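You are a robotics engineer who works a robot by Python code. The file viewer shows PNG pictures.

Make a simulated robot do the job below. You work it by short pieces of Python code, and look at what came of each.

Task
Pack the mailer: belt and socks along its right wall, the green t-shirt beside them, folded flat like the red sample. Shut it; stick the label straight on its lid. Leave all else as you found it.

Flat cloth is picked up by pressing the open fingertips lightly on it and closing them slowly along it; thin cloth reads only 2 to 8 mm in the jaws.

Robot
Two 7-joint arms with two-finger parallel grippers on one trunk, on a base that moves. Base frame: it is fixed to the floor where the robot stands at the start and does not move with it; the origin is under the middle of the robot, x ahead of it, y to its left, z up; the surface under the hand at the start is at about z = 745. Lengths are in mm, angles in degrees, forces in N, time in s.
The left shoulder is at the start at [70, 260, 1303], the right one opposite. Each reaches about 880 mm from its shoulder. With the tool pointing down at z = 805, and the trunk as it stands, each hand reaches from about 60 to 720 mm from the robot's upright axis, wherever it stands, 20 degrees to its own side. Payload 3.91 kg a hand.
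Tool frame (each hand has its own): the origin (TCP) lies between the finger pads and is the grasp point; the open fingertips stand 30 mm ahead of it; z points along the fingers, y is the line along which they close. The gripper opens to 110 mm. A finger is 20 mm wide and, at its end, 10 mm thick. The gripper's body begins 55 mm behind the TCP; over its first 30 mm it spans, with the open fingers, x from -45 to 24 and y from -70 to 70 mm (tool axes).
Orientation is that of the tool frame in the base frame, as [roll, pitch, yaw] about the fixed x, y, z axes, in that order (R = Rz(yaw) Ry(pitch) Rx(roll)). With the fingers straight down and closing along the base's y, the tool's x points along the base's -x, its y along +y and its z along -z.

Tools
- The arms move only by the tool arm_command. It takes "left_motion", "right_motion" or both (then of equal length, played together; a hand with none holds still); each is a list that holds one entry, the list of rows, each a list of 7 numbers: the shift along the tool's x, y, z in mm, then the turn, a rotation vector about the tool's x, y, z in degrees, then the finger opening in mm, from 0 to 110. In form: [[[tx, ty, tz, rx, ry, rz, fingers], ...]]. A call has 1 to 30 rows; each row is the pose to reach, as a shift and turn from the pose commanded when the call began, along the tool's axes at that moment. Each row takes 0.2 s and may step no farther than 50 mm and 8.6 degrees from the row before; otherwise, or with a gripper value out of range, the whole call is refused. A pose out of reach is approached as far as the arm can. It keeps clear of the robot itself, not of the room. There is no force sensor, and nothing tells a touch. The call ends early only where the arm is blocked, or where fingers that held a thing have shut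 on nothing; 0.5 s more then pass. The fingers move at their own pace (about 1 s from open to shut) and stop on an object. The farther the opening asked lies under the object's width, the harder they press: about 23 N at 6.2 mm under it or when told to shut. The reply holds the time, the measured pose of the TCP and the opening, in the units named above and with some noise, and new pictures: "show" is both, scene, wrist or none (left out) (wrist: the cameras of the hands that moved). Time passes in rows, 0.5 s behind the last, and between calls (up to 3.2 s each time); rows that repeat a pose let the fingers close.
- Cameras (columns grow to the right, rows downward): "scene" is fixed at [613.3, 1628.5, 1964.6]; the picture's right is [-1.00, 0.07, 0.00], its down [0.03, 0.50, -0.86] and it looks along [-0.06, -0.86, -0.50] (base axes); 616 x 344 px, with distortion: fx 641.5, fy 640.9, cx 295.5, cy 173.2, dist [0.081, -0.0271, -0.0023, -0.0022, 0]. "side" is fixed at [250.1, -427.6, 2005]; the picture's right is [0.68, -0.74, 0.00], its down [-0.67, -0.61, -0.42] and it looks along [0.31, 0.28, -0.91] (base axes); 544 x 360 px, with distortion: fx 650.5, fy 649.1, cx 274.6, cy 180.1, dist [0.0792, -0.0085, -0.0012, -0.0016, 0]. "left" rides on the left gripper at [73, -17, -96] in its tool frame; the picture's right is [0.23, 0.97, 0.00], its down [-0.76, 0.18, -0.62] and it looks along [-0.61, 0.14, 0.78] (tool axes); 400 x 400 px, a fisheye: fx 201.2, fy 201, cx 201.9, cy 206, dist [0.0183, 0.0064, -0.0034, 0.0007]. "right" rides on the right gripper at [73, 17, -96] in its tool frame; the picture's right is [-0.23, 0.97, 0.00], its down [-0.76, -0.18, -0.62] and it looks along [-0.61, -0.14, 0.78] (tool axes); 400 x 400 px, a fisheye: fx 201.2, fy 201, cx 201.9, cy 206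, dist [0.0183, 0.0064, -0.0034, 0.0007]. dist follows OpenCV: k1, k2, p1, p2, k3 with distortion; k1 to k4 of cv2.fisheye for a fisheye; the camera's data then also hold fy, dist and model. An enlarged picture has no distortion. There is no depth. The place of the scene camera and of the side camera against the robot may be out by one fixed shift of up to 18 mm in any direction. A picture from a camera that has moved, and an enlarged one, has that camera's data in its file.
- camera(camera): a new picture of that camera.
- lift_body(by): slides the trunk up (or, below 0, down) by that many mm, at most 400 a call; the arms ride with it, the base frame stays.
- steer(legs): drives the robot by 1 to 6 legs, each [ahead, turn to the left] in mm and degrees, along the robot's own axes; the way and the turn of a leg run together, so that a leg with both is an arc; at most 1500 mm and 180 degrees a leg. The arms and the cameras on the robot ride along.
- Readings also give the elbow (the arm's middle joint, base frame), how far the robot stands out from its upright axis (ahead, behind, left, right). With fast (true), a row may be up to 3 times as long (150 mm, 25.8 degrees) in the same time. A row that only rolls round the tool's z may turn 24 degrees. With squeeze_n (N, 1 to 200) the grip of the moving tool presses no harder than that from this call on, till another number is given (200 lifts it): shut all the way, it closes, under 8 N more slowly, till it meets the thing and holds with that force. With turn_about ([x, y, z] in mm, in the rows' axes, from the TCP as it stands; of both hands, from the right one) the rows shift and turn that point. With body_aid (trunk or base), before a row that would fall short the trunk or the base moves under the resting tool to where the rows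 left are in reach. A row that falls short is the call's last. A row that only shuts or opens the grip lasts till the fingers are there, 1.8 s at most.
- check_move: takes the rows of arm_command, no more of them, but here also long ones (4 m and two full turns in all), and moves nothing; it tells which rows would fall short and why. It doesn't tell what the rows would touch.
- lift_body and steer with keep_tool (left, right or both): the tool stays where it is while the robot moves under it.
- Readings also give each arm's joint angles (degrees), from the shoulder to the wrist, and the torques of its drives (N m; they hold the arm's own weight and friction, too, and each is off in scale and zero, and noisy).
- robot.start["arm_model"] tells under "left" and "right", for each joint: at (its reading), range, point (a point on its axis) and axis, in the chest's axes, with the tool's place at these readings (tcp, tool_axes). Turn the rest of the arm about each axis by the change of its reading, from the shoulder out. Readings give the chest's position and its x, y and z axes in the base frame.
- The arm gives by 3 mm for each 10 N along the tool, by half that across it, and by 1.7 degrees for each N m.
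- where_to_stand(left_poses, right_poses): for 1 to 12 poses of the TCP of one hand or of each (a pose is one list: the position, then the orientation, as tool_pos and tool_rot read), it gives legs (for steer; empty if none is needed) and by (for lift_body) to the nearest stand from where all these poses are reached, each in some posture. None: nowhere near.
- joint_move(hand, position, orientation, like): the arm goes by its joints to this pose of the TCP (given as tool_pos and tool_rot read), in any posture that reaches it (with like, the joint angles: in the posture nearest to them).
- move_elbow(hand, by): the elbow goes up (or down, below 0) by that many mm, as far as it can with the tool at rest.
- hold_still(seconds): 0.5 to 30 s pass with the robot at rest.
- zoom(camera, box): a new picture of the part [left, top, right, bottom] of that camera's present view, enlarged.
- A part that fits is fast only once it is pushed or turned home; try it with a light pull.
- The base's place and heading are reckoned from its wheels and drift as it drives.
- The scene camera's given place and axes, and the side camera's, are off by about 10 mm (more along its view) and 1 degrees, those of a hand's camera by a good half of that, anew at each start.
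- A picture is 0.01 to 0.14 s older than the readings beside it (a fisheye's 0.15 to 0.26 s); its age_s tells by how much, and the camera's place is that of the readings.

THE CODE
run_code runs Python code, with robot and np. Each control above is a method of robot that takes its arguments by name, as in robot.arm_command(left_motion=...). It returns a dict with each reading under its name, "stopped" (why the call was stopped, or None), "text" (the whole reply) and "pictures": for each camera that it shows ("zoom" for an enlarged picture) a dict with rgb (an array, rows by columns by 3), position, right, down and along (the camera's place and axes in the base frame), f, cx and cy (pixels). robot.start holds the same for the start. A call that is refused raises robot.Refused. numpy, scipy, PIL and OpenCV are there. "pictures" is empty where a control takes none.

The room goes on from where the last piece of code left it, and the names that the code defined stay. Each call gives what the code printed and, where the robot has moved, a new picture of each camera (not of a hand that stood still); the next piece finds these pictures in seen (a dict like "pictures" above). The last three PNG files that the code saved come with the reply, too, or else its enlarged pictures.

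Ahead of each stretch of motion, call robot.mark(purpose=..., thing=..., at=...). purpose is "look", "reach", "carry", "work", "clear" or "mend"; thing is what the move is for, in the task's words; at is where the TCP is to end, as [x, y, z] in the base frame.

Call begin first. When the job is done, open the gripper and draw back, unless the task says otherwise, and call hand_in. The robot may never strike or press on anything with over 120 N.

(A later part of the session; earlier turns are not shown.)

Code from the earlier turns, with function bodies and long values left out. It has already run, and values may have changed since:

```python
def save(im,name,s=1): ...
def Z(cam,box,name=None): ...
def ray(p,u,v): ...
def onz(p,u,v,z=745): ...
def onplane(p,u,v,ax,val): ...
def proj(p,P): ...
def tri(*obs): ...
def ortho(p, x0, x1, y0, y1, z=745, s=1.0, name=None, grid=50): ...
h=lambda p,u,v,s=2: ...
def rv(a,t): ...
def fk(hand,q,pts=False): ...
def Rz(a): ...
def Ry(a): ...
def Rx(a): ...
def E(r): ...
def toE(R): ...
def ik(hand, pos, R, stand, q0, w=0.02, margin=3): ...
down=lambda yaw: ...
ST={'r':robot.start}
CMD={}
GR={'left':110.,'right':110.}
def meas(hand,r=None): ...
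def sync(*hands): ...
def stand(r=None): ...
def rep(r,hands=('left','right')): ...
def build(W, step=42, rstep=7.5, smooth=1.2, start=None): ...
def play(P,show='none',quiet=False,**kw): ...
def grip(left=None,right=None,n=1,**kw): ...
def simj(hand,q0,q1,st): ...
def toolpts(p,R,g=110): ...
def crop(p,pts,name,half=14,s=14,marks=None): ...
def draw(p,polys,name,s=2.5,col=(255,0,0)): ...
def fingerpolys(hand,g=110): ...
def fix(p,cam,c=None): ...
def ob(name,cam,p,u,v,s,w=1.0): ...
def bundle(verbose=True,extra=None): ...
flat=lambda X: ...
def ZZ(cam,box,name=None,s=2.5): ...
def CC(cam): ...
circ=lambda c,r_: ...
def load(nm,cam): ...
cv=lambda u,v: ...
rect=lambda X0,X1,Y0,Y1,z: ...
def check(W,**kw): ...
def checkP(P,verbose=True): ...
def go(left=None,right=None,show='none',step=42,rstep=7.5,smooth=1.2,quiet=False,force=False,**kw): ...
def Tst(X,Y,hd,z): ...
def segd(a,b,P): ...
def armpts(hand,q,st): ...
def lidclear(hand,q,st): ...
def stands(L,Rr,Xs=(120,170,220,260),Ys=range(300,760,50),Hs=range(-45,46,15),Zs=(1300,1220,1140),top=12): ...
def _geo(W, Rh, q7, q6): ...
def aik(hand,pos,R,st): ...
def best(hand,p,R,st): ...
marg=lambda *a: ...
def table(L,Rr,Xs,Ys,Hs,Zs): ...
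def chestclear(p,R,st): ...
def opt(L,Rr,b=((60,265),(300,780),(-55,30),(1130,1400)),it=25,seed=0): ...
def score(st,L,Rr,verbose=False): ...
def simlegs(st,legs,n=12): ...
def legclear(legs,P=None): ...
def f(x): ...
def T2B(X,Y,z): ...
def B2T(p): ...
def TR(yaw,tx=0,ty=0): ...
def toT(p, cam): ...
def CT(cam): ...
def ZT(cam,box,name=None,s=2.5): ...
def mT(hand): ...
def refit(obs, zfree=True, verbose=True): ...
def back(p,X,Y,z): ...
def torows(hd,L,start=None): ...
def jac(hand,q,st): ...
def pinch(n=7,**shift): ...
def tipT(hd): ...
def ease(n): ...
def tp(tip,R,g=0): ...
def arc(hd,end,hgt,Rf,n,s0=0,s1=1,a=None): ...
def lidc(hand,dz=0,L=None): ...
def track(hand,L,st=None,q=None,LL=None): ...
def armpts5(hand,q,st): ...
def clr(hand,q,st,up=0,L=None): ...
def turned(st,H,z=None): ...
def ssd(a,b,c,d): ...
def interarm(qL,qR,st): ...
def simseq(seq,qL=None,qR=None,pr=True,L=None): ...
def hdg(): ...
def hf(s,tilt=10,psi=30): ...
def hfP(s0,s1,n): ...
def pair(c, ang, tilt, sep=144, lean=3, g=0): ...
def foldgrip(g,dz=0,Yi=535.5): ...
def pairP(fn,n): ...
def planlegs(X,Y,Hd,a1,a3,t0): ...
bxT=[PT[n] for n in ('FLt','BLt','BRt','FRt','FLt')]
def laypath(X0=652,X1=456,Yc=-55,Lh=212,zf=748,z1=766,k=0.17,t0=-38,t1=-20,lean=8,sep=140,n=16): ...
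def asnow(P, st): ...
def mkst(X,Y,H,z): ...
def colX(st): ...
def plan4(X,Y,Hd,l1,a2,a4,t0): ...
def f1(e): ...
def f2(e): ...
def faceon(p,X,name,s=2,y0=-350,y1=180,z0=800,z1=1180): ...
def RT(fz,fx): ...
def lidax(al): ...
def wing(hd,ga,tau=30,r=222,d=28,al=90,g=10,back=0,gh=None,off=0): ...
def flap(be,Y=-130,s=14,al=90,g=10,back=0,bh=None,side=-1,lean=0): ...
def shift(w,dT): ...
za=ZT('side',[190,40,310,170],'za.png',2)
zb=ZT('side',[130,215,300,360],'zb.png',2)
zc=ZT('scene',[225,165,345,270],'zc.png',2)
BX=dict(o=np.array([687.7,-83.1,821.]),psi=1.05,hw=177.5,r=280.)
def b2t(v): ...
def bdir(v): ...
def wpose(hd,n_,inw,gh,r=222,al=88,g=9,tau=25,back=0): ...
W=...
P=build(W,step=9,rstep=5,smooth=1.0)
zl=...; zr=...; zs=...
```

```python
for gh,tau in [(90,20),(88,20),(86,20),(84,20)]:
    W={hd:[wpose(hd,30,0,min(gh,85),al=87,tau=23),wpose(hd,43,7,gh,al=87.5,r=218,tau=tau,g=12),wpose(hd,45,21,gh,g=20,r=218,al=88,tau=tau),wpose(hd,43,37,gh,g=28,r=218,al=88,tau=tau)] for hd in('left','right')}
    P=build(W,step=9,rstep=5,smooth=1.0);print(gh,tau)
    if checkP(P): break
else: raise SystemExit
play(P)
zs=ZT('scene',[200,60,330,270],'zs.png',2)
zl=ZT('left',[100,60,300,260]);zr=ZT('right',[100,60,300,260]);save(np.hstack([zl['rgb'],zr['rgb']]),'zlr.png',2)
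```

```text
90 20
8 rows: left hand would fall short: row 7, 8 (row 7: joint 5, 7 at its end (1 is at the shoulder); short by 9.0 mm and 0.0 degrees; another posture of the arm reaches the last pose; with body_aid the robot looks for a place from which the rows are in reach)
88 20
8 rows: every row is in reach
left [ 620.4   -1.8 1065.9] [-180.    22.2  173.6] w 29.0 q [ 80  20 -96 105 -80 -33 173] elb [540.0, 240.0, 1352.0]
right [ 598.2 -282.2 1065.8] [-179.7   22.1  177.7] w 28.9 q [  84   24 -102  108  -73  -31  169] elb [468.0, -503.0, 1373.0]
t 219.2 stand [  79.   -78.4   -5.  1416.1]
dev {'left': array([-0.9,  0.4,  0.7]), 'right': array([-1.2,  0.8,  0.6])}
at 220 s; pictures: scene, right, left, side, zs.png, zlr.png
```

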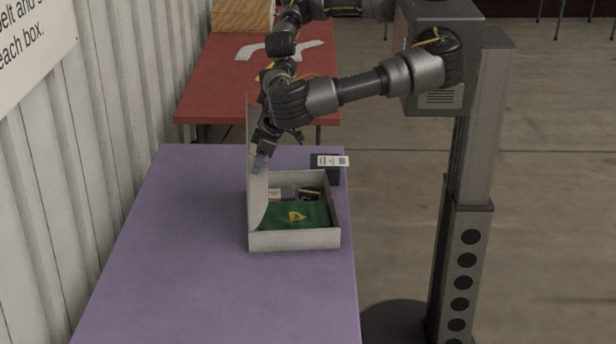

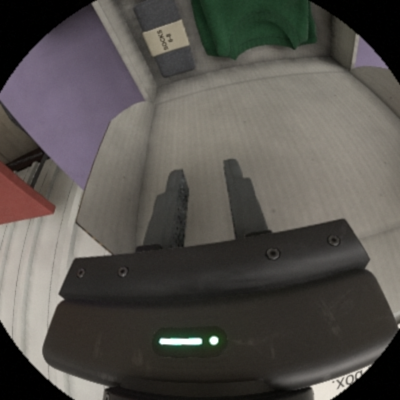

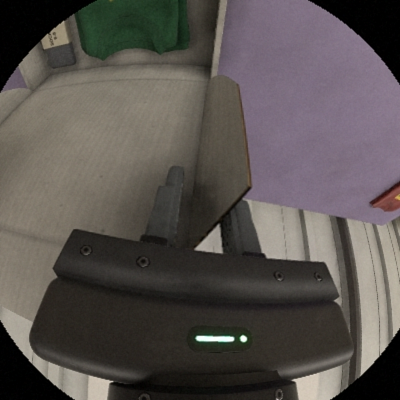

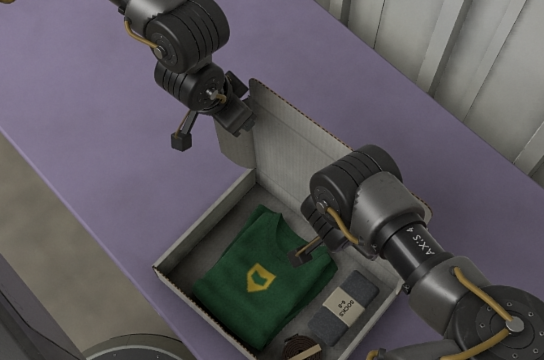

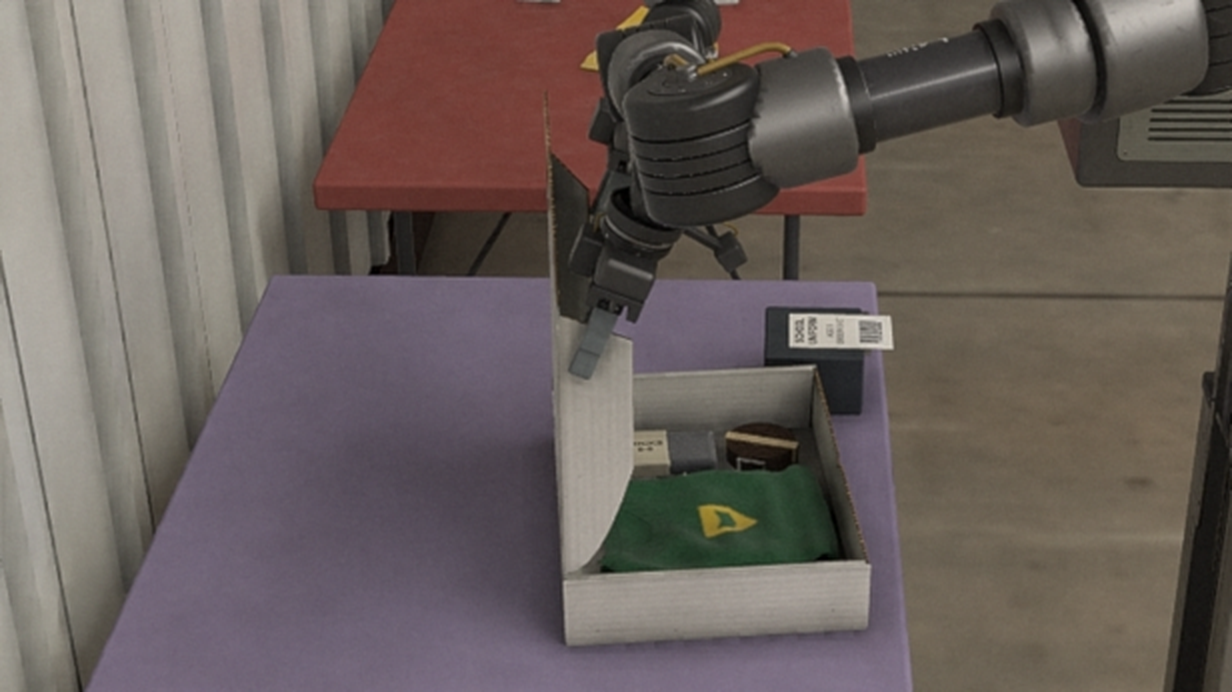

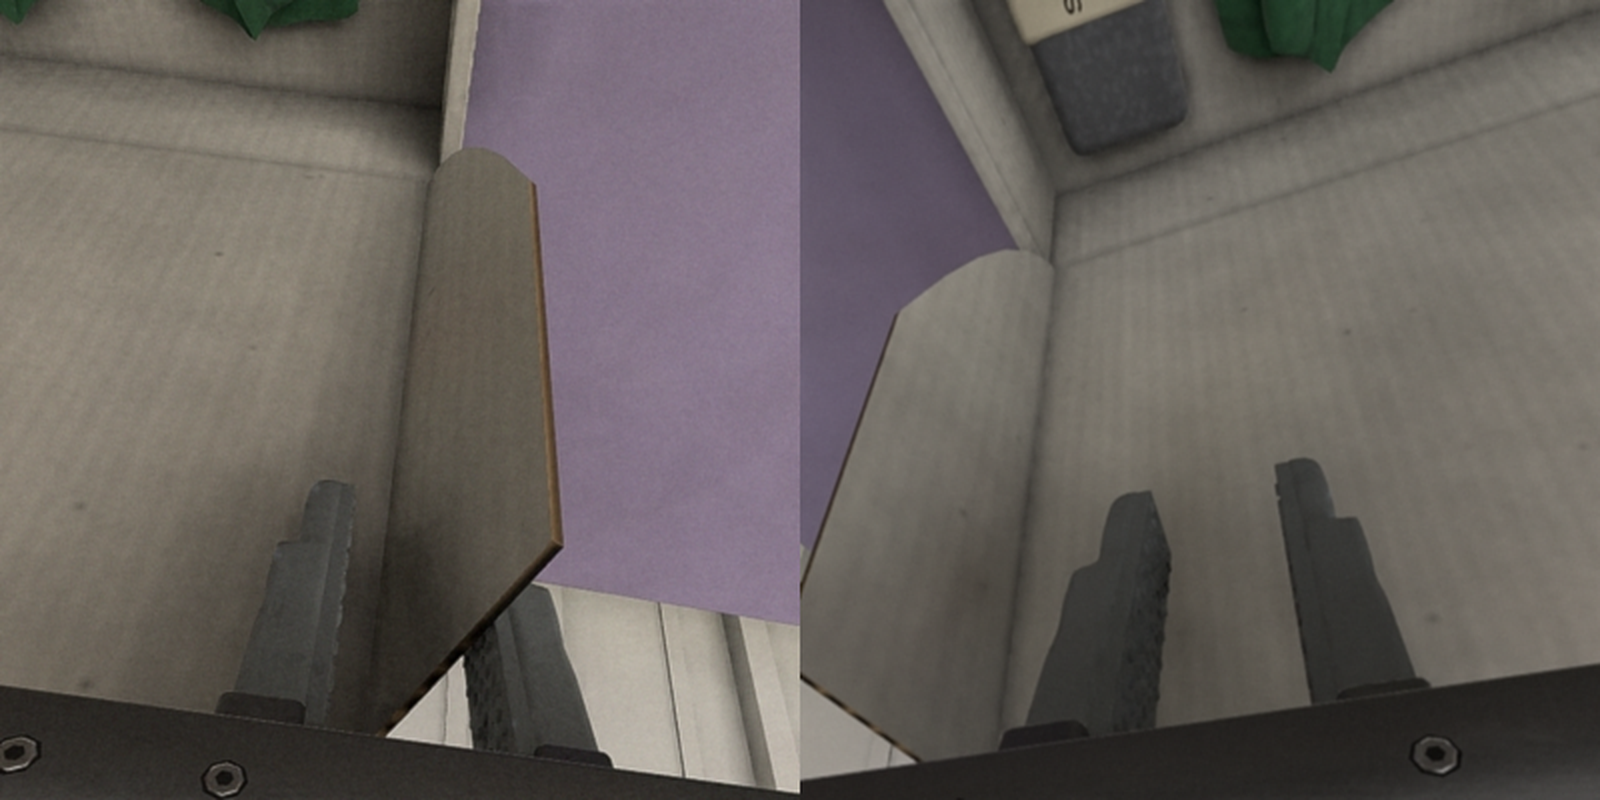

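```python
za=ZT('side',[190,50,340,210],'za.png',2);zb=ZT('side',[130,215,300,360],'zb.png',2);zc=ZT('scene',[235,140,360,260],'zc.png',2)
zr2=ZT('right',[40,0,260,260]);print(zr2['rgb'].shape)
```

```text
(400, 400, 3)
at 220 s; pictures: za.png, zb.png, zc.png
```

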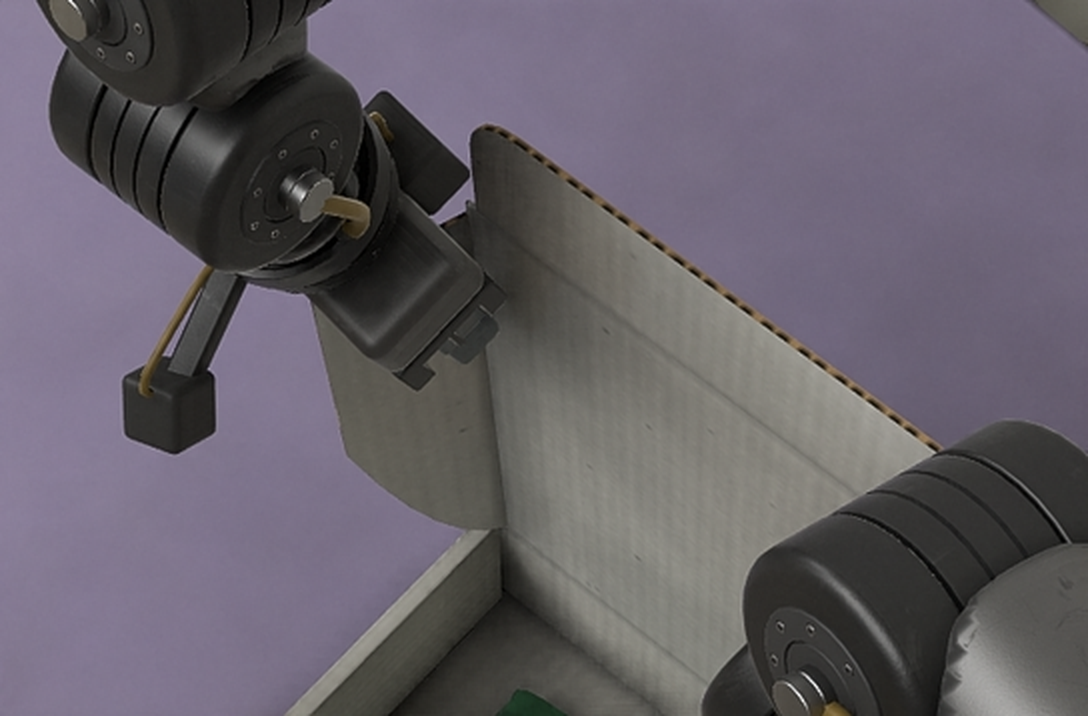

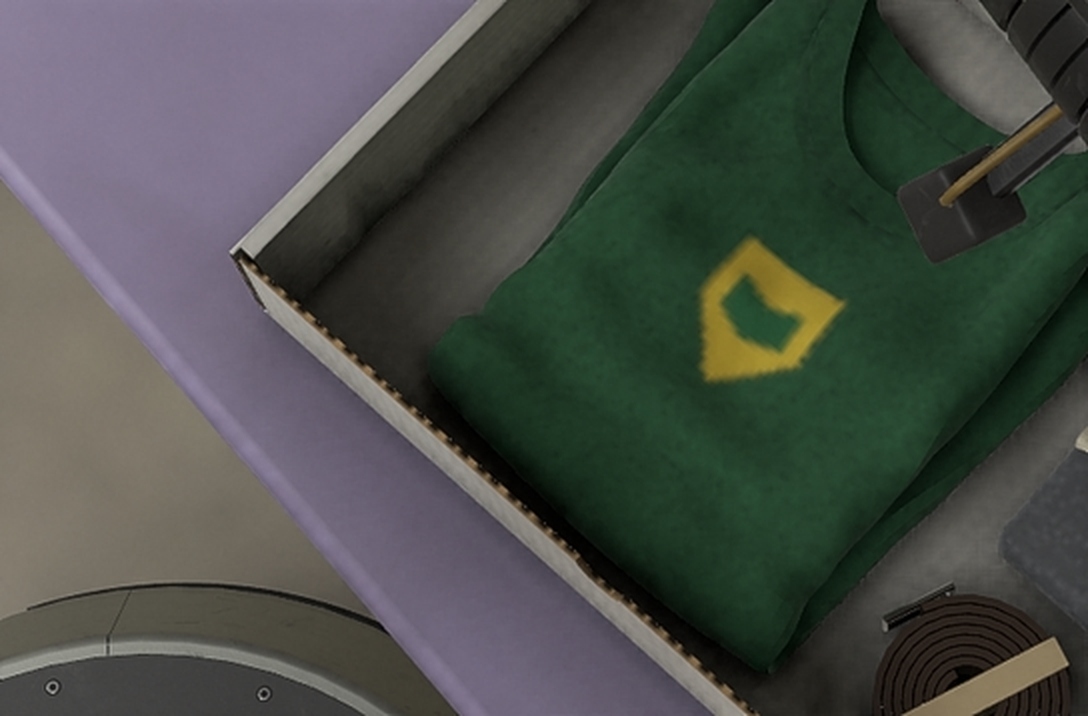

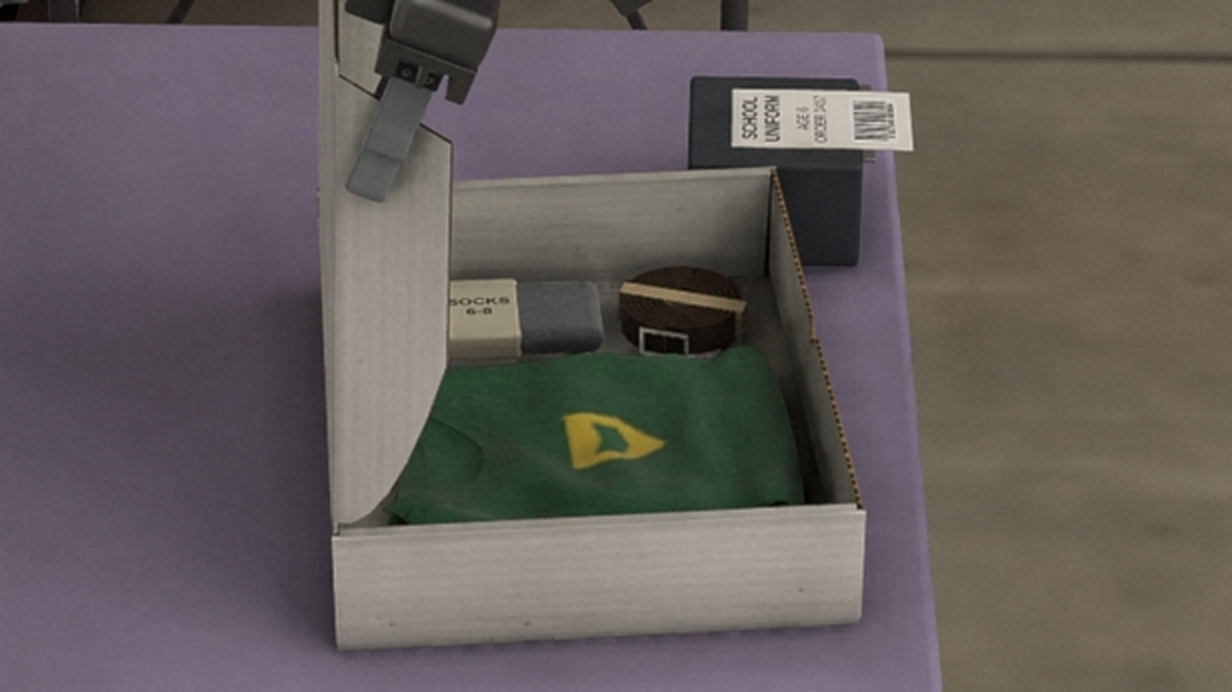

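```python
save(zr2['rgb'],'zr2.png',2);ze=ZT('side',[340,150,470,340],'ze.png',2);zf=ZT('scene',[225,85,300,200],'zf.png',2)
```

```text
at 220 s; pictures: zr2.png, ze.png, zf.png
```

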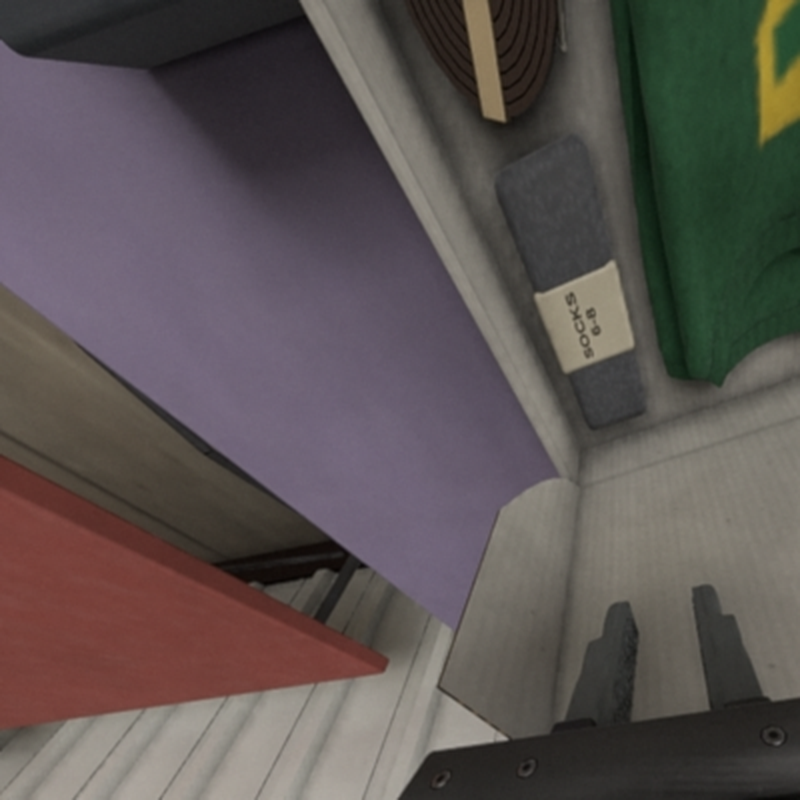

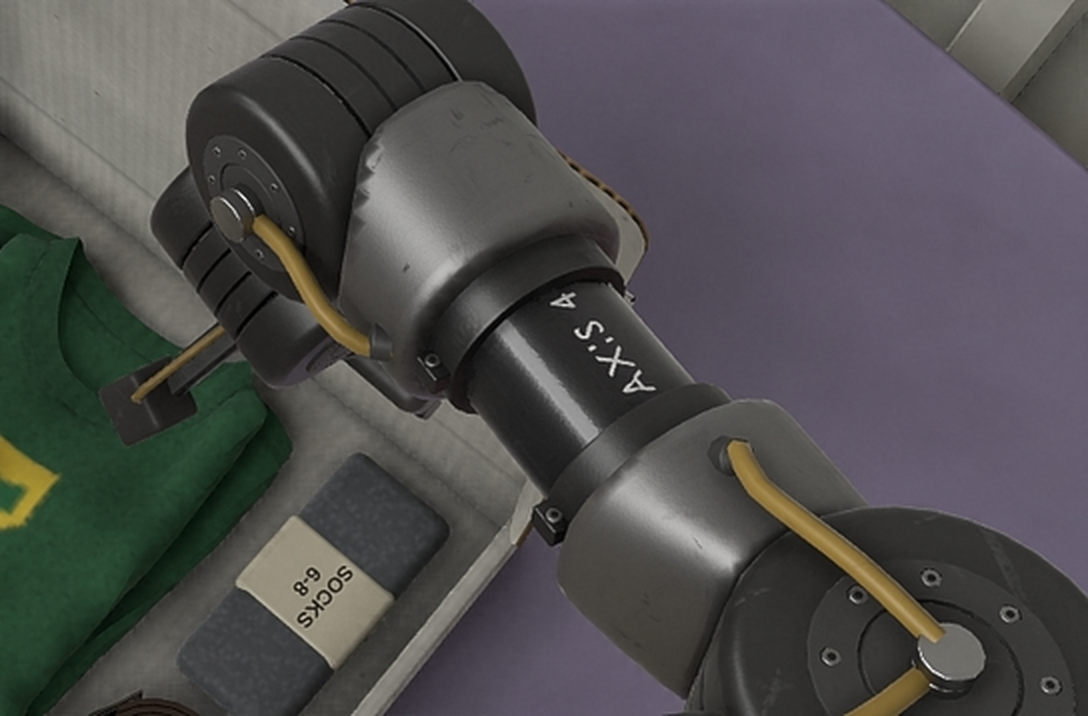

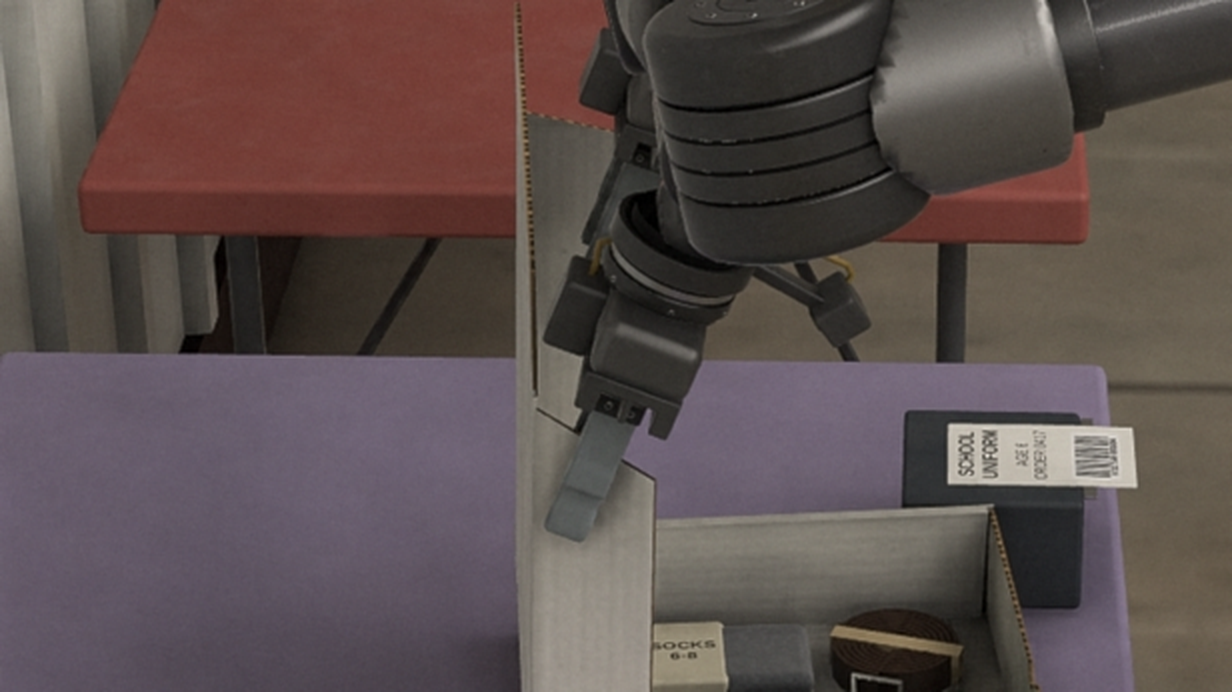

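```python
print('FLt',tri(h(zb,232,252),h(zc,866,510)),'FRt',onz(*h(zc,775,167),821),'BLt',onz(*h(zc,332,536),821))
print('wLtip',tri(h(zl,560,545),h(zc,452,142),h(zf,655,480)))
print('wLknee',tri(h(zl,535,183),h(zc,448,368),h(za,345,455)))
print('wRtip',onz(*h(zr2,440,688),1070),'wRknee',onz(*h(zr2,497,510),940))
print('cornerL',onz(*h(za,469,201),1100),'cornerR',tri(h(ze,632,297),h(zf,523,112)))
print('hinge L in',onz(*h(zl,435,182),821),'hinge R in',onz(*h(zr2,581,484),821),onz(*h(zr,255,265),821))
print('disp',onz(*h(zc,690,170),815),onz(*h(zc,862,165),815),onz(*h(zc,858,265),745),onz(*h(zr2,150,68),745))
print('hub', tri(h(za,469,175),h(zf,545,343)), tipT('left'))
pL,RL=meas('left');print(RL.T@(T2B(*tri(h(za,469,175),h(zf,545,343))[0])-pL), RL.T@(T2B(*tri(h(za,385,91),h(zf,572,257))[0])-pL))
```

```text
FLt (array([373.7,  34.7, 820.9]), [0.2, 0.2]) FRt [ 415.  -340.1  821. ] BLt [659.   64.1 821. ]
wLtip (array([ 589.4,   76.2, 1068.1]), [0.4, 0.2, 0.3])
wLknee (array([594.1,  78.3, 937. ]), [0.9, 0.4, 0.7])
wRtip [ 625.8 -318.3 1070. ] wRknee [ 633.3 -323.4  940. ]
cornerL [ 647.9   53.4 1100. ] cornerR (array([ 685.8, -299.5, 1093.7]), [3.1, 3.1])
hinge L in [656.8  56.6 821. ] hinge R in [ 693.3 -295.9  821. ] [ 694.9 -297.9  821. ]
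disp [ 468.1 -345.9  815. ] [ 359.9 -354.3  815. ] [ 360.3 -348.6  745. ] [ 471.7 -460.4  745. ]
hub (array([ 643.1,   48. , 1126.4]), [1.3, 1.3]) [ 634.6   56.4 1037.4]
[-42.2  -8.5 -48.1] [ -45.5    8.6 -103.8]
at 220 s; pictures: none, as the robot has not moved
```

```python
BX.update(o=np.array([676.,-120.5,821.]),psi=6.1)
print(b2t((0,177.5,0)),b2t((0,-177.5,0)),b2t((-283,189,0)),b2t((-283,-189,0)))
BX0=dict(o=np.array([682.4,-85.5,821.]),psi=0.)
def fpose(be,Yb=-25,s=14,al=90,g=10,back=0,bh=None,side=-1,lean=0,B=None):
    B=B or BX;M=Rz(B['psi']);u,n=lidax(al);bh=be if bh is None else bh
    D=lambda x:np.cos(np.radians(x))*u+np.sin(np.radians(x))*n
    f=-D(bh)*np.cos(np.radians(lean))-side*np.sin(np.radians(lean))*np.array([0,1.,0])
    return tp(B['o']+M@(np.array([0,Yb,0])+280*u+s*D(be)-back*f),RT(M@f,M@[0,side,0]),g)
st=stand();qR0=np.array(ST['r']['right_joint angles'])
for lean in (0,15,30):
    L=[tp((590,-230,1080),TR(20,15,0),30),tp((590,-190,1150),TR(60,5,0),30),fpose(0,back=85,lean=lean,B=BX0)]+[fpose(b,lean=lean,B=BX0) for b in range(0,141,10)]
    print('lean',lean)
    for (q,e),b in zip(track('right',L),[None]*3+list(range(0,141,10))):
        if b is None or b%20==0 or b>=110: print(b,np.round(q).astype(int),e,clr('right',q,st))
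    checkP({'right':L})
```

```text
[657.1  56.  821. ] [ 694.9 -297.   821. ] [374.5  37.4 821. ] [ 414.7 -338.5  821. ]
lean 0
None [  91   25 -102  117  -80  -20  162] 0.0 [361, 257, 203, 116, 201]
None [100  19 -98 109 -82   2 120] 0.0 [385, 314, 240, 128, 185]
None [ 108   -1 -111   68  -77   25   69] 0.0 [402, 335, 263, 128, 169]
0 [ 100   -1 -114   68  -71   18   71] 0.0 [347, 253, 178, 43, 84]
20 [ 101    4 -113   92  -67  -10   89] 0.0 [359, 259, 183, 51, 90]
40 [ 100    0 -118  106  -71  -36  107] 0.0 [348, 255, 196, 68, 105]
60 [ 100  -17 -138  109  -83  -52  144] 0.0 [343, 255, 213, 88, 124]
80 [  96  -21 -146  102  -83  -61  149] 50.7 [322, 232, 197, 71, 103]
100 [  80   -6 -146   96  -12 -114   67] 12.6 [231, 192, 202, 92, 131]
110 [  77   -8 -146   88  -22 -114   76] 35.5 [223, 182, 189, 75, 112]
120 [  71  -11 -146   73  -32 -114   86] 56.6 [216, 174, 174, 53, 91]
130 [  49  -22 -146   19  -73 -114  132] 45.4 [282, 156, 155, 45, 84]
140 [  49  -22 -146   17  -64 -114  126] 58.7 [283, 151, 144, 41, 80]
18 rows: right hand would fall short: row 11, 12, 13, 14, 15, 16, 17, 18 (row 11: joint 2, 3, 5 at its end (1 is at the shoulder); short by 6.0 mm and 7.0 degrees; the last pose is in reach with the trunk moved by -100.0 mm; with body_aid the robot looks for a place from which the rows are in reach)
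lean 15
None [  91   25 -102  117  -80  -20  162] 0.0 [361, 257, 203, 116, 201]
None [100  19 -98 109 -82   2 120] 0.0 [385, 314, 240, 128, 185]
None [ 104   15 -102   80  -69   20   70] 0.0 [397, 326, 253, 122, 141]
0 [  96   11 -105   77  -64   14   69] 0.0 [341, 246, 171, 40, 59]
20 [  95   17 -105   99  -58  -14   78] 0.0 [354, 246, 176, 49, 66]
40 [  93   17 -110  112  -54  -44   81] 0.0 [340, 237, 188, 66, 82]
60 [  93   12 -126  117  -37  -72   76] 0.0 [319, 219, 206, 85, 101]
80 [  91   -2 -144  112  -34  -97   89] 0.0 [284, 210, 211, 96, 115]
100 [  81   -5 -146   99  -45 -114   97] 7.5 [233, 193, 204, 93, 112]
110 [  78   -7 -146   92  -48 -114   98] 34.9 [226, 184, 192, 78, 99]
120 [  75   -9 -146   82  -52 -114  101] 61.0 [219, 176, 179, 61, 85]
130 [  50  -22 -146   22  -83 -114  140] 73.8 [276, 155, 155, 45, 80]
140 [  50  -22 -146   19  -80 -114  137] 88.9 [278, 148, 148, 39, 78]
18 rows: right hand would fall short: row 15, 16, 17, 18 (row 15: joint 3, 6 at its end (1 is at the shoulder); short by 8.0 mm and 13.0 degrees; another posture of the arm reaches the last pose; with body_aid the robot looks for a place from which the rows are in reach)
lean 30
None [  91   25 -102  117  -80  -20  162] 0.0 [361, 257, 203, 116, 201]
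None [100  19 -98 109 -82   2 120] 0.0 [385, 314, 240, 128, 185]
None [ 97  27 -97  87 -59  21  66] 0.0 [404, 293, 222, 105, 103]
0 [ 90  21 -99  82 -54  15  65] 0.0 [344, 218, 149, 32, 28]
20 [  88   28 -100  101  -45  -11   64] 0.0 [364, 215, 154, 41, 38]
40 [  82   31 -102  113  -31  -37   49] 0.0 [363, 201, 167, 59, 56]
60 [  70   34 -108  117   12  -52    3] 0.0 [355, 197, 185, 78, 74]
80 [  54   30 -110  110   54  -39  -43] 0.0 [329, 243, 203, 88, 84]
100 [  47   25 -111   96   69  -18  -55] 0.0 [316, 256, 203, 88, 84]
110 [  44   22 -112   86   74   -7  -55] 0.0 [310, 251, 194, 84, 80]
120 [  41   18 -110   73   79    2  -52] 0.0 [304, 239, 179, 78, 74]
130 [  37   12 -105   55   83   14  -46] 0.0 [306, 222, 158, 69, 66]
140 [ 29   2 -75  36  78  48 -43] 0.1 [332, 206, 133, 58, 56]
18 rows: every row is in reach
at 220 s; pictures: scene, side
```

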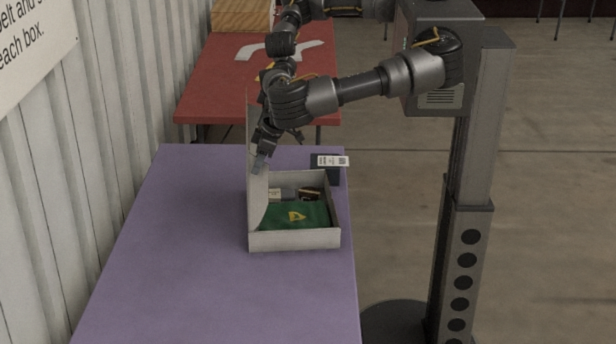

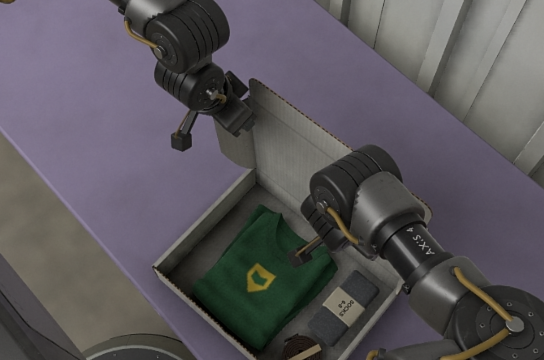

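```python
def lhook(B,y=170.5,z=797,g=80,x=-192): return tp(B['o']+Rz(B['psi'])@np.array([x,y,z-821.]),TR(-90+B['psi']),g)
tl,tr_=tipT('left'),tipT('right')
WL=[tp(tl+[-75,28,0],TR(-8,14,0),32),tp((498,48,965),TR(-48,4,0),55),lhook(BX,163,850),lhook(BX,163,797)+(25,)]
WR=[tp(tr_+[-50,0,40],TR(8,16,0),30),tp((580,-180,1165),TR(48,8,8),32),shift(fpose(0,Yb=10,s=16,back=100,lean=22,g=36,B=BX0),(-30,0,0)),fpose(0,Yb=10,s=16,back=82,lean=25,g=36,B=BX0)]
P=build({'left':WL,'right':WR})
print([B2T(p+30*R[:,2]).round().tolist() for p,R,g in P['left']]);print([B2T(p+30*R[:,2]).round().tolist() for p,R,g in P['right']])
def mixB(e,A,B): return dict(o=A['o']+(B['o']-A['o'])*e,psi=A['psi']+(B['psi']-A['psi'])*e)
Bt=dict(o=np.array([680.,-85.5,821.]),psi=0.)
S=[lhook(mixB(e,BX,Bt),y=163+7.5*min(1,e*6)) for e in ease(7)]
ok=checkP(P) and checkP({'left':P['left']+S})
Lf=[fpose(b,Yb=10,s=16,lean=25,B=BX0) for b in range(0,131,10)];checkP({'right':P['right']+Lf})
ql=track('left',P['left']+S);qr=track('right',P['right']+[P['right'][-1]]*len(S));print([interarm(a[0],b[0],stand()) for a,b in zip(ql,qr)])
```

```text
[[618.0, 63.0, 1037.0], [580.0, 77.0, 1037.0], [555.0, 81.0, 1031.0], [544.0, 75.0, 1018.0], [533.0, 68.0, 1006.0], [522.0, 62.0, 993.0], [511.0, 56.0, 980.0], [501.0, 49.0, 967.0], [494.0, 44.0, 950.0], [489.0, 40.0, 931.0], [484.0, 35.0, 911.0], [479.0, 31.0, 892.0], [474.0, 26.0, 873.0], [469.0, 22.0, 853.0], [468.0, 21.0, 830.0], [468.0, 21.0, 807.0], [468.0, 21.0, 797.0]]
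[[629.0, -224.0, 1046.0], [604.0, -224.0, 1066.0], [589.0, -220.0, 1085.0], [587.0, -213.0, 1100.0], [586.0, -205.0, 1115.0], [584.0, -197.0, 1131.0], [582.0, -189.0, 1146.0], [582.0, -181.0, 1161.0], [590.0, -171.0, 1171.0], [602.0, -160.0, 1178.0], [614.0, -148.0, 1186.0], [627.0, -137.0, 1193.0], [639.0, -126.0, 1201.0], [651.0, -116.0, 1207.0], [664.0, -112.0, 1203.0], [677.0, -111.0, 1195.0], [682.0, -110.0, 1191.0]]
17 rows: left hand would fall short: row 2 (row 2: joint 5, 7 at its end (1 is at the shoulder); short by 30.0 mm and 4.0 degrees; another posture of the arm reaches the last pose; with body_aid the robot looks for a place from which the rows are in reach)
31 rows: every row is in reach
[290, 306, 306, 298, 289, 278, 264, 249, 240, 238, 240, 246, 256, 269, 287, 304, 312, 316, 322, 327, 333, 339, 343, 345]
at 220 s; pictures: scene, side
```

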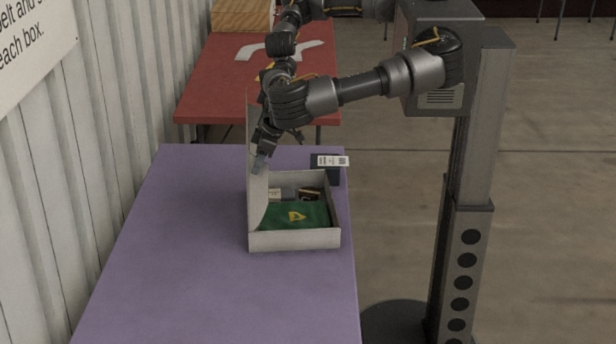

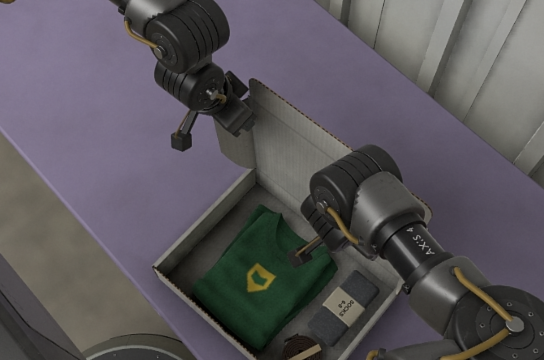

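```python
WL=[tp(tl+[-75,28,0],TR(-27,14,0),32),tp((498,48,965),TR(-58,4,0),55),lhook(BX,163,850,x=-180),lhook(BX,163,797,x=-180)+(25,)]
P=build({'left':WL,'right':WR})
S=[lhook(mixB(e,BX,Bt),y=163+7.5*min(1,e*6),x=-180) for e in ease(7)]
if checkP(P) and checkP({'left':P['left']+S}):
    robot.mark(purpose='mend',thing='mailer',at=[float(x) for x in S[-1][0]])
    r=play(P,quiet=True)
    if not r.get('stopped'):
        print('dev',meas('left')[0]-CMD['left'][0])
        play({'left':S})
    zs=ZT('scene',[200,60,350,270],'zs.png',2)
    zr=ZT('right',[80,20,320,260],'zr.png',2)
```

```text
19 rows: right hand would fall short: row 4 (row 4: joint 5, 7 at its end (1 is at the shoulder); short by 10.0 mm and 1.0 degrees; another posture of the arm reaches the last pose; with body_aid the robot looks for a place from which the rows are in reach)
at 220 s; pictures: scene, side
```

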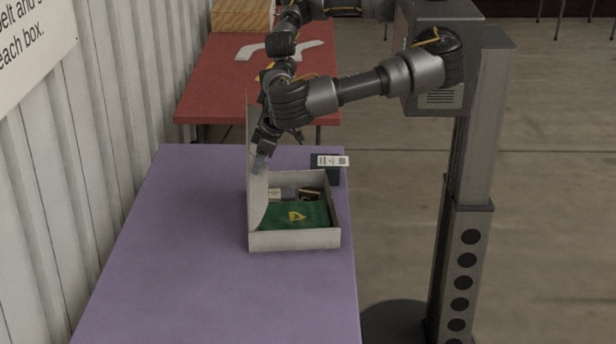

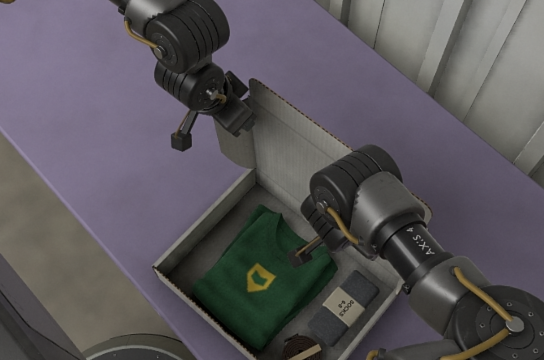

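```python
WR[0]=tp(tr_+[-50,0,40],TR(26,16,0),30);WR[1]=tp((580,-180,1165),TR(58,8,8),32)
P=build({'left':WL,'right':WR})
if checkP(P) and checkP({'left':P['left']+S}):
    robot.mark(purpose='mend',thing='mailer',at=[float(x) for x in S[-1][0]])
    r=play(P,quiet=True)
    if not r.get('stopped'):
        print('dev',meas('left')[0]-CMD['left'][0])
        play({'left':S})
    zs=ZT('scene',[200,60,350,270],'zs.png',2)
    zr=ZT('right',[80,20,320,260],'zr.png',2)
```

```text
16 rows: every row is in reach
23 rows: every row is in reach
dev [-2.  -0.3  0.7]
left [500.4  37.5 827.5] [-179.9    0.1   84.5] w 78.4 q [  66   15 -125   86  -47  -20   70] elb [509.0, 216.0, 1249.0]
t 225.3 stand [  79.2  -79.    -5.  1416. ]
dev {'left': array([-0.9, -0.4,  0.5])}
at 225 s; pictures: scene, right, left, side, zs.png, zr.png
```

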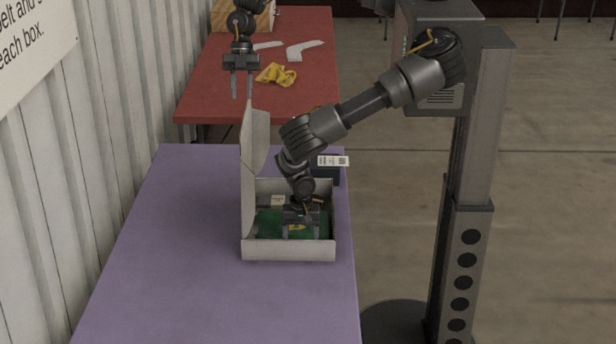

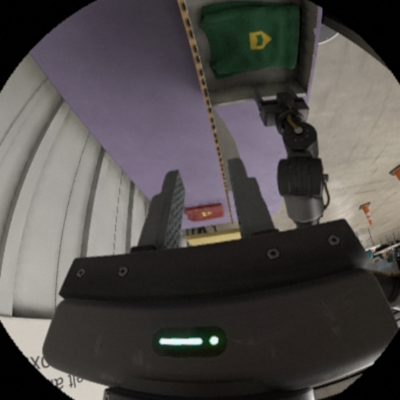

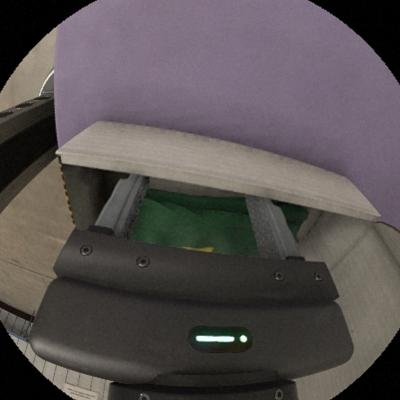

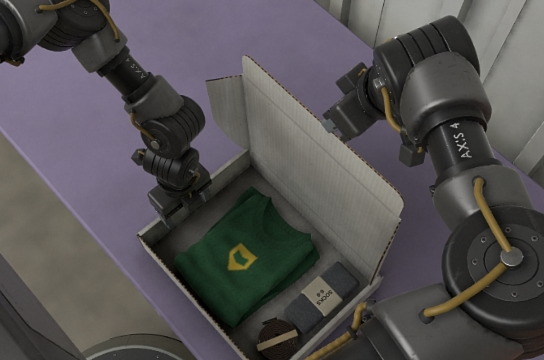

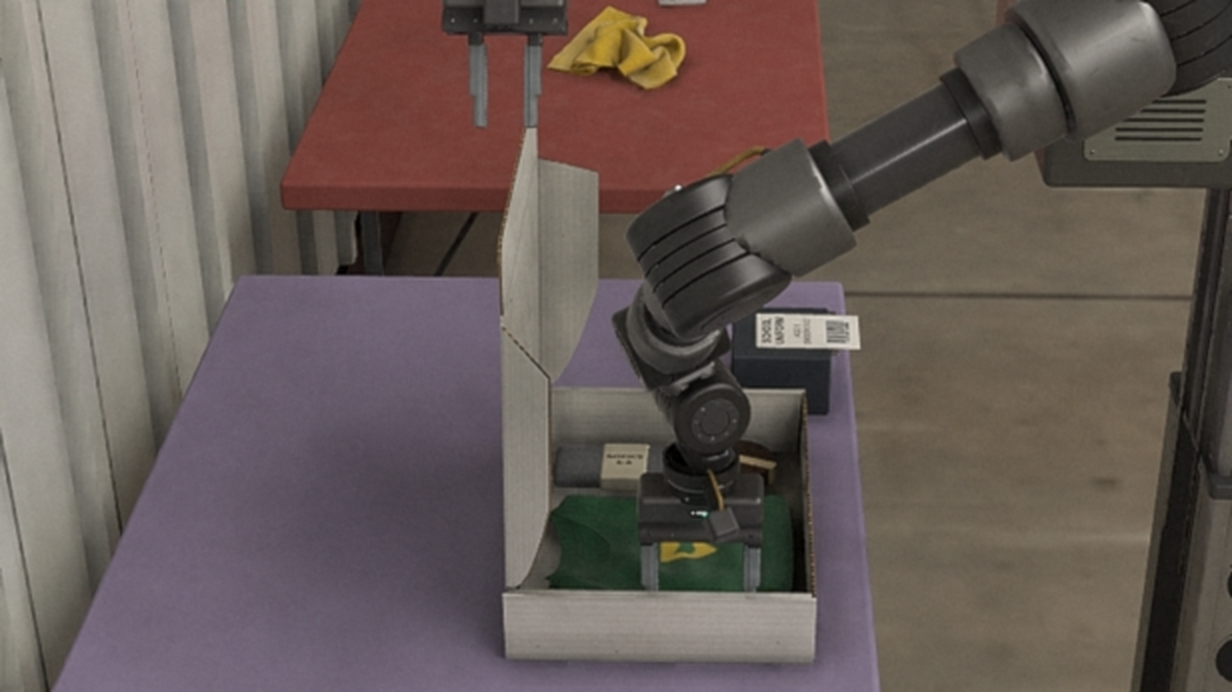

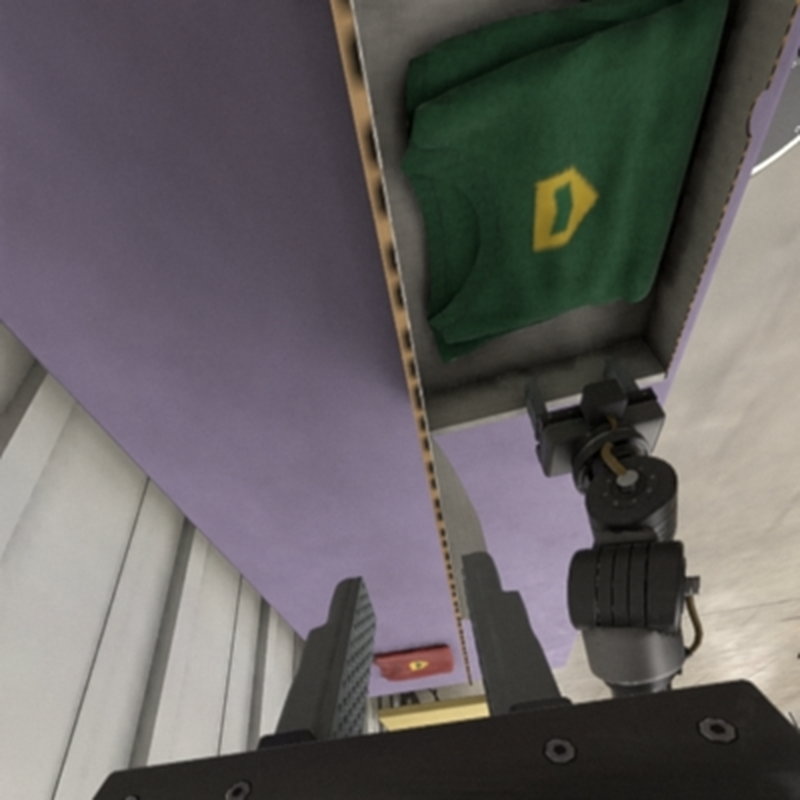

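```python
za=ZT('side',[190,40,310,170],'za.png',2);zb=ZT('side',[325,170,435,310],'zb.png',2);zc=ZT('scene',[225,90,345,270],'zc.png',2)
zd=ZT('side',[120,190,220,290])
```

```text
at 225 s; pictures: za.png, zb.png, zc.png
```

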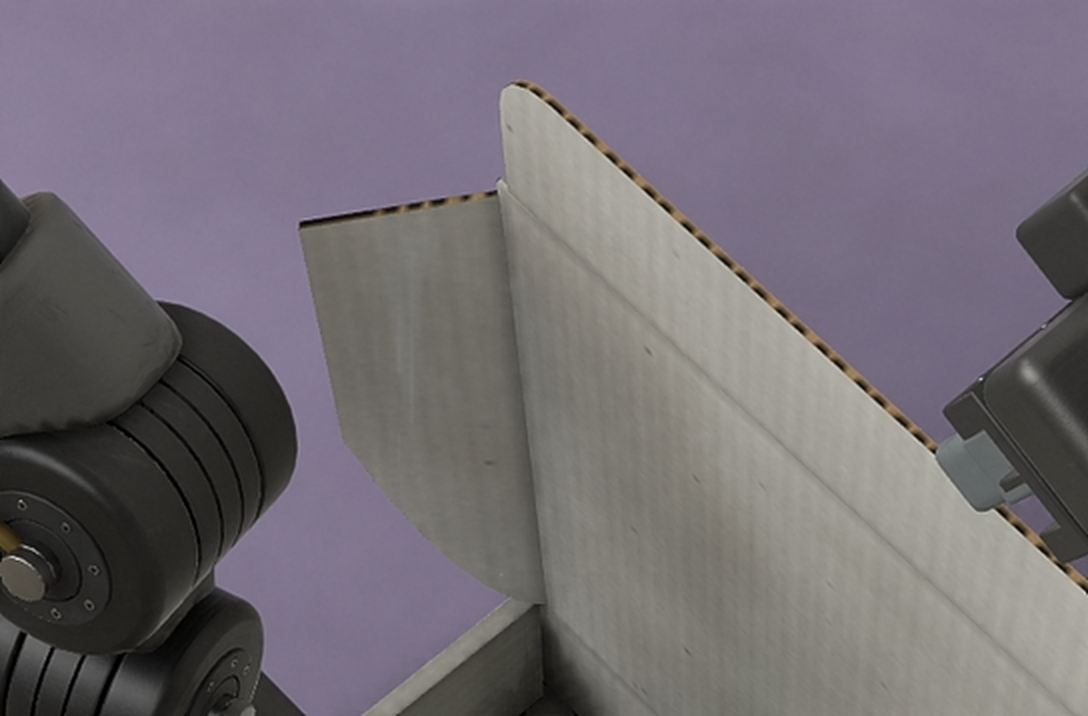

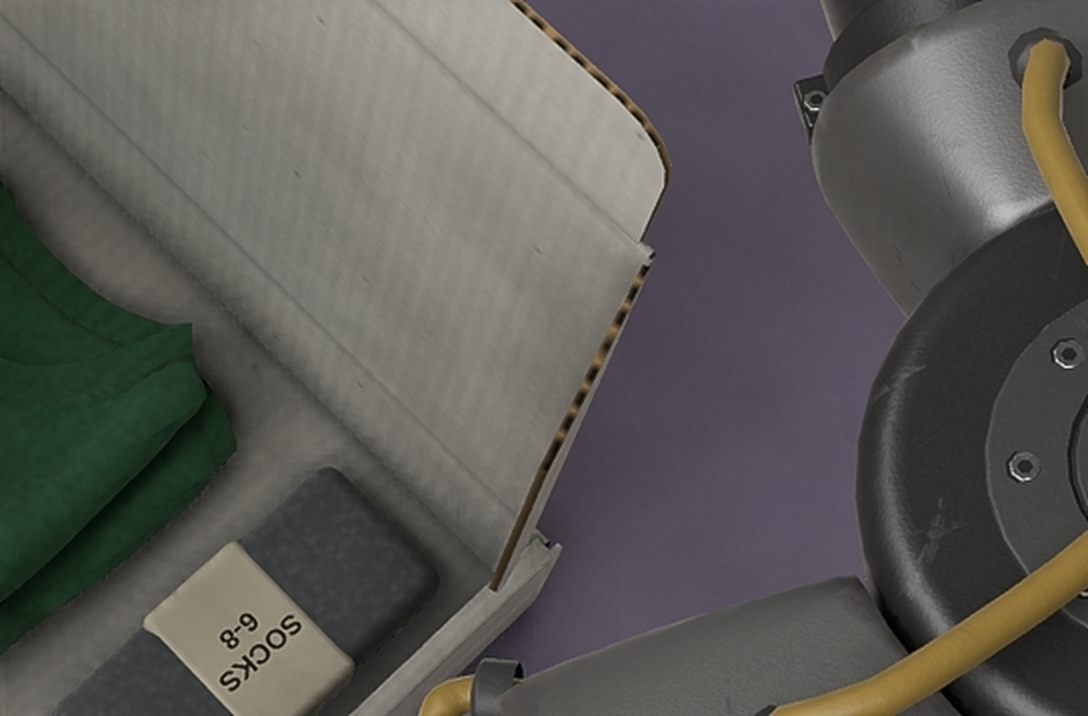

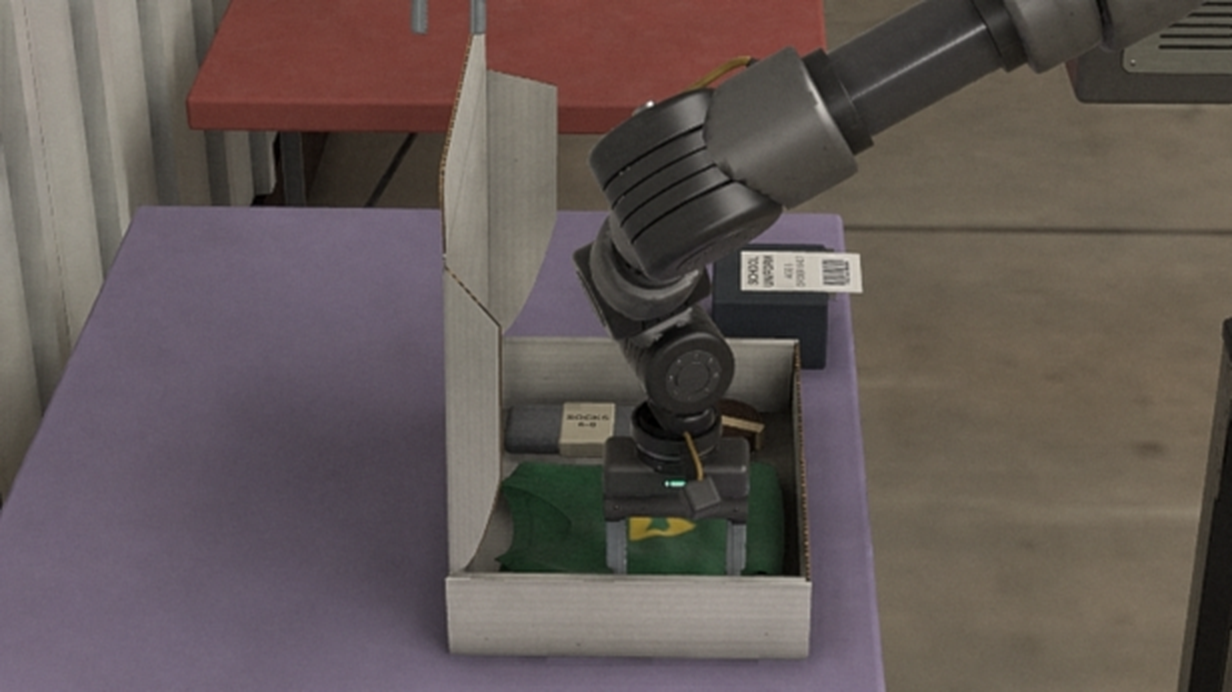

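```python
print('cornerL',tri(h(za,501,181),h(zc,446,260)),'cornerR',tri(h(zb,652,252),h(zc,486,65)))
print('wLtip',tri(h(za,300,225),h(zc,500,327)),'wRtip',tri(h(zb,553,448),h(zc,557,87)))
print('BLt',onz(*h(zc,447,577),821),'FLt',onz(*h(zc,811,579),821),'FRt',onz(*h(zc,799,340),821),'BRt',onz(*h(zb,561,547),821))
print('flap top',onz(*h(zr,345,20),1167),onz(*h(zr,415,400),1167),onz(*h(zr,447,560),1167))
print('lab',onz(*h(zc,741,251),819.5),onz(*h(zc,862,293),819.5))
```

```text
cornerL (array([ 668.4,   92.4, 1099.3]), [1.1, 1.1]) cornerR (array([ 667.7, -262.8, 1097.4]), [1.6, 1.6])
wLtip (array([ 625.6,  138.9, 1069.6]), [0.3, 0.3]) wRtip (array([ 610.4, -280.4, 1070. ]), [3.7, 3.7])
BLt [677.7 101.6 821. ] FLt [392.2  99.1 821. ] FRt [ 390.1 -272.7  821. ] BRt [ 676.4 -276.4  821. ]
flap top [ 669.  -218.4 1167. ] [ 669.2 -161.3 1167. ] [ 668.4  -91.2 1167. ]
lab [ 441.3 -446.7  819.5] [ 327.7 -364.6  819.5]
at 225 s; pictures: none, as the robot has not moved
```

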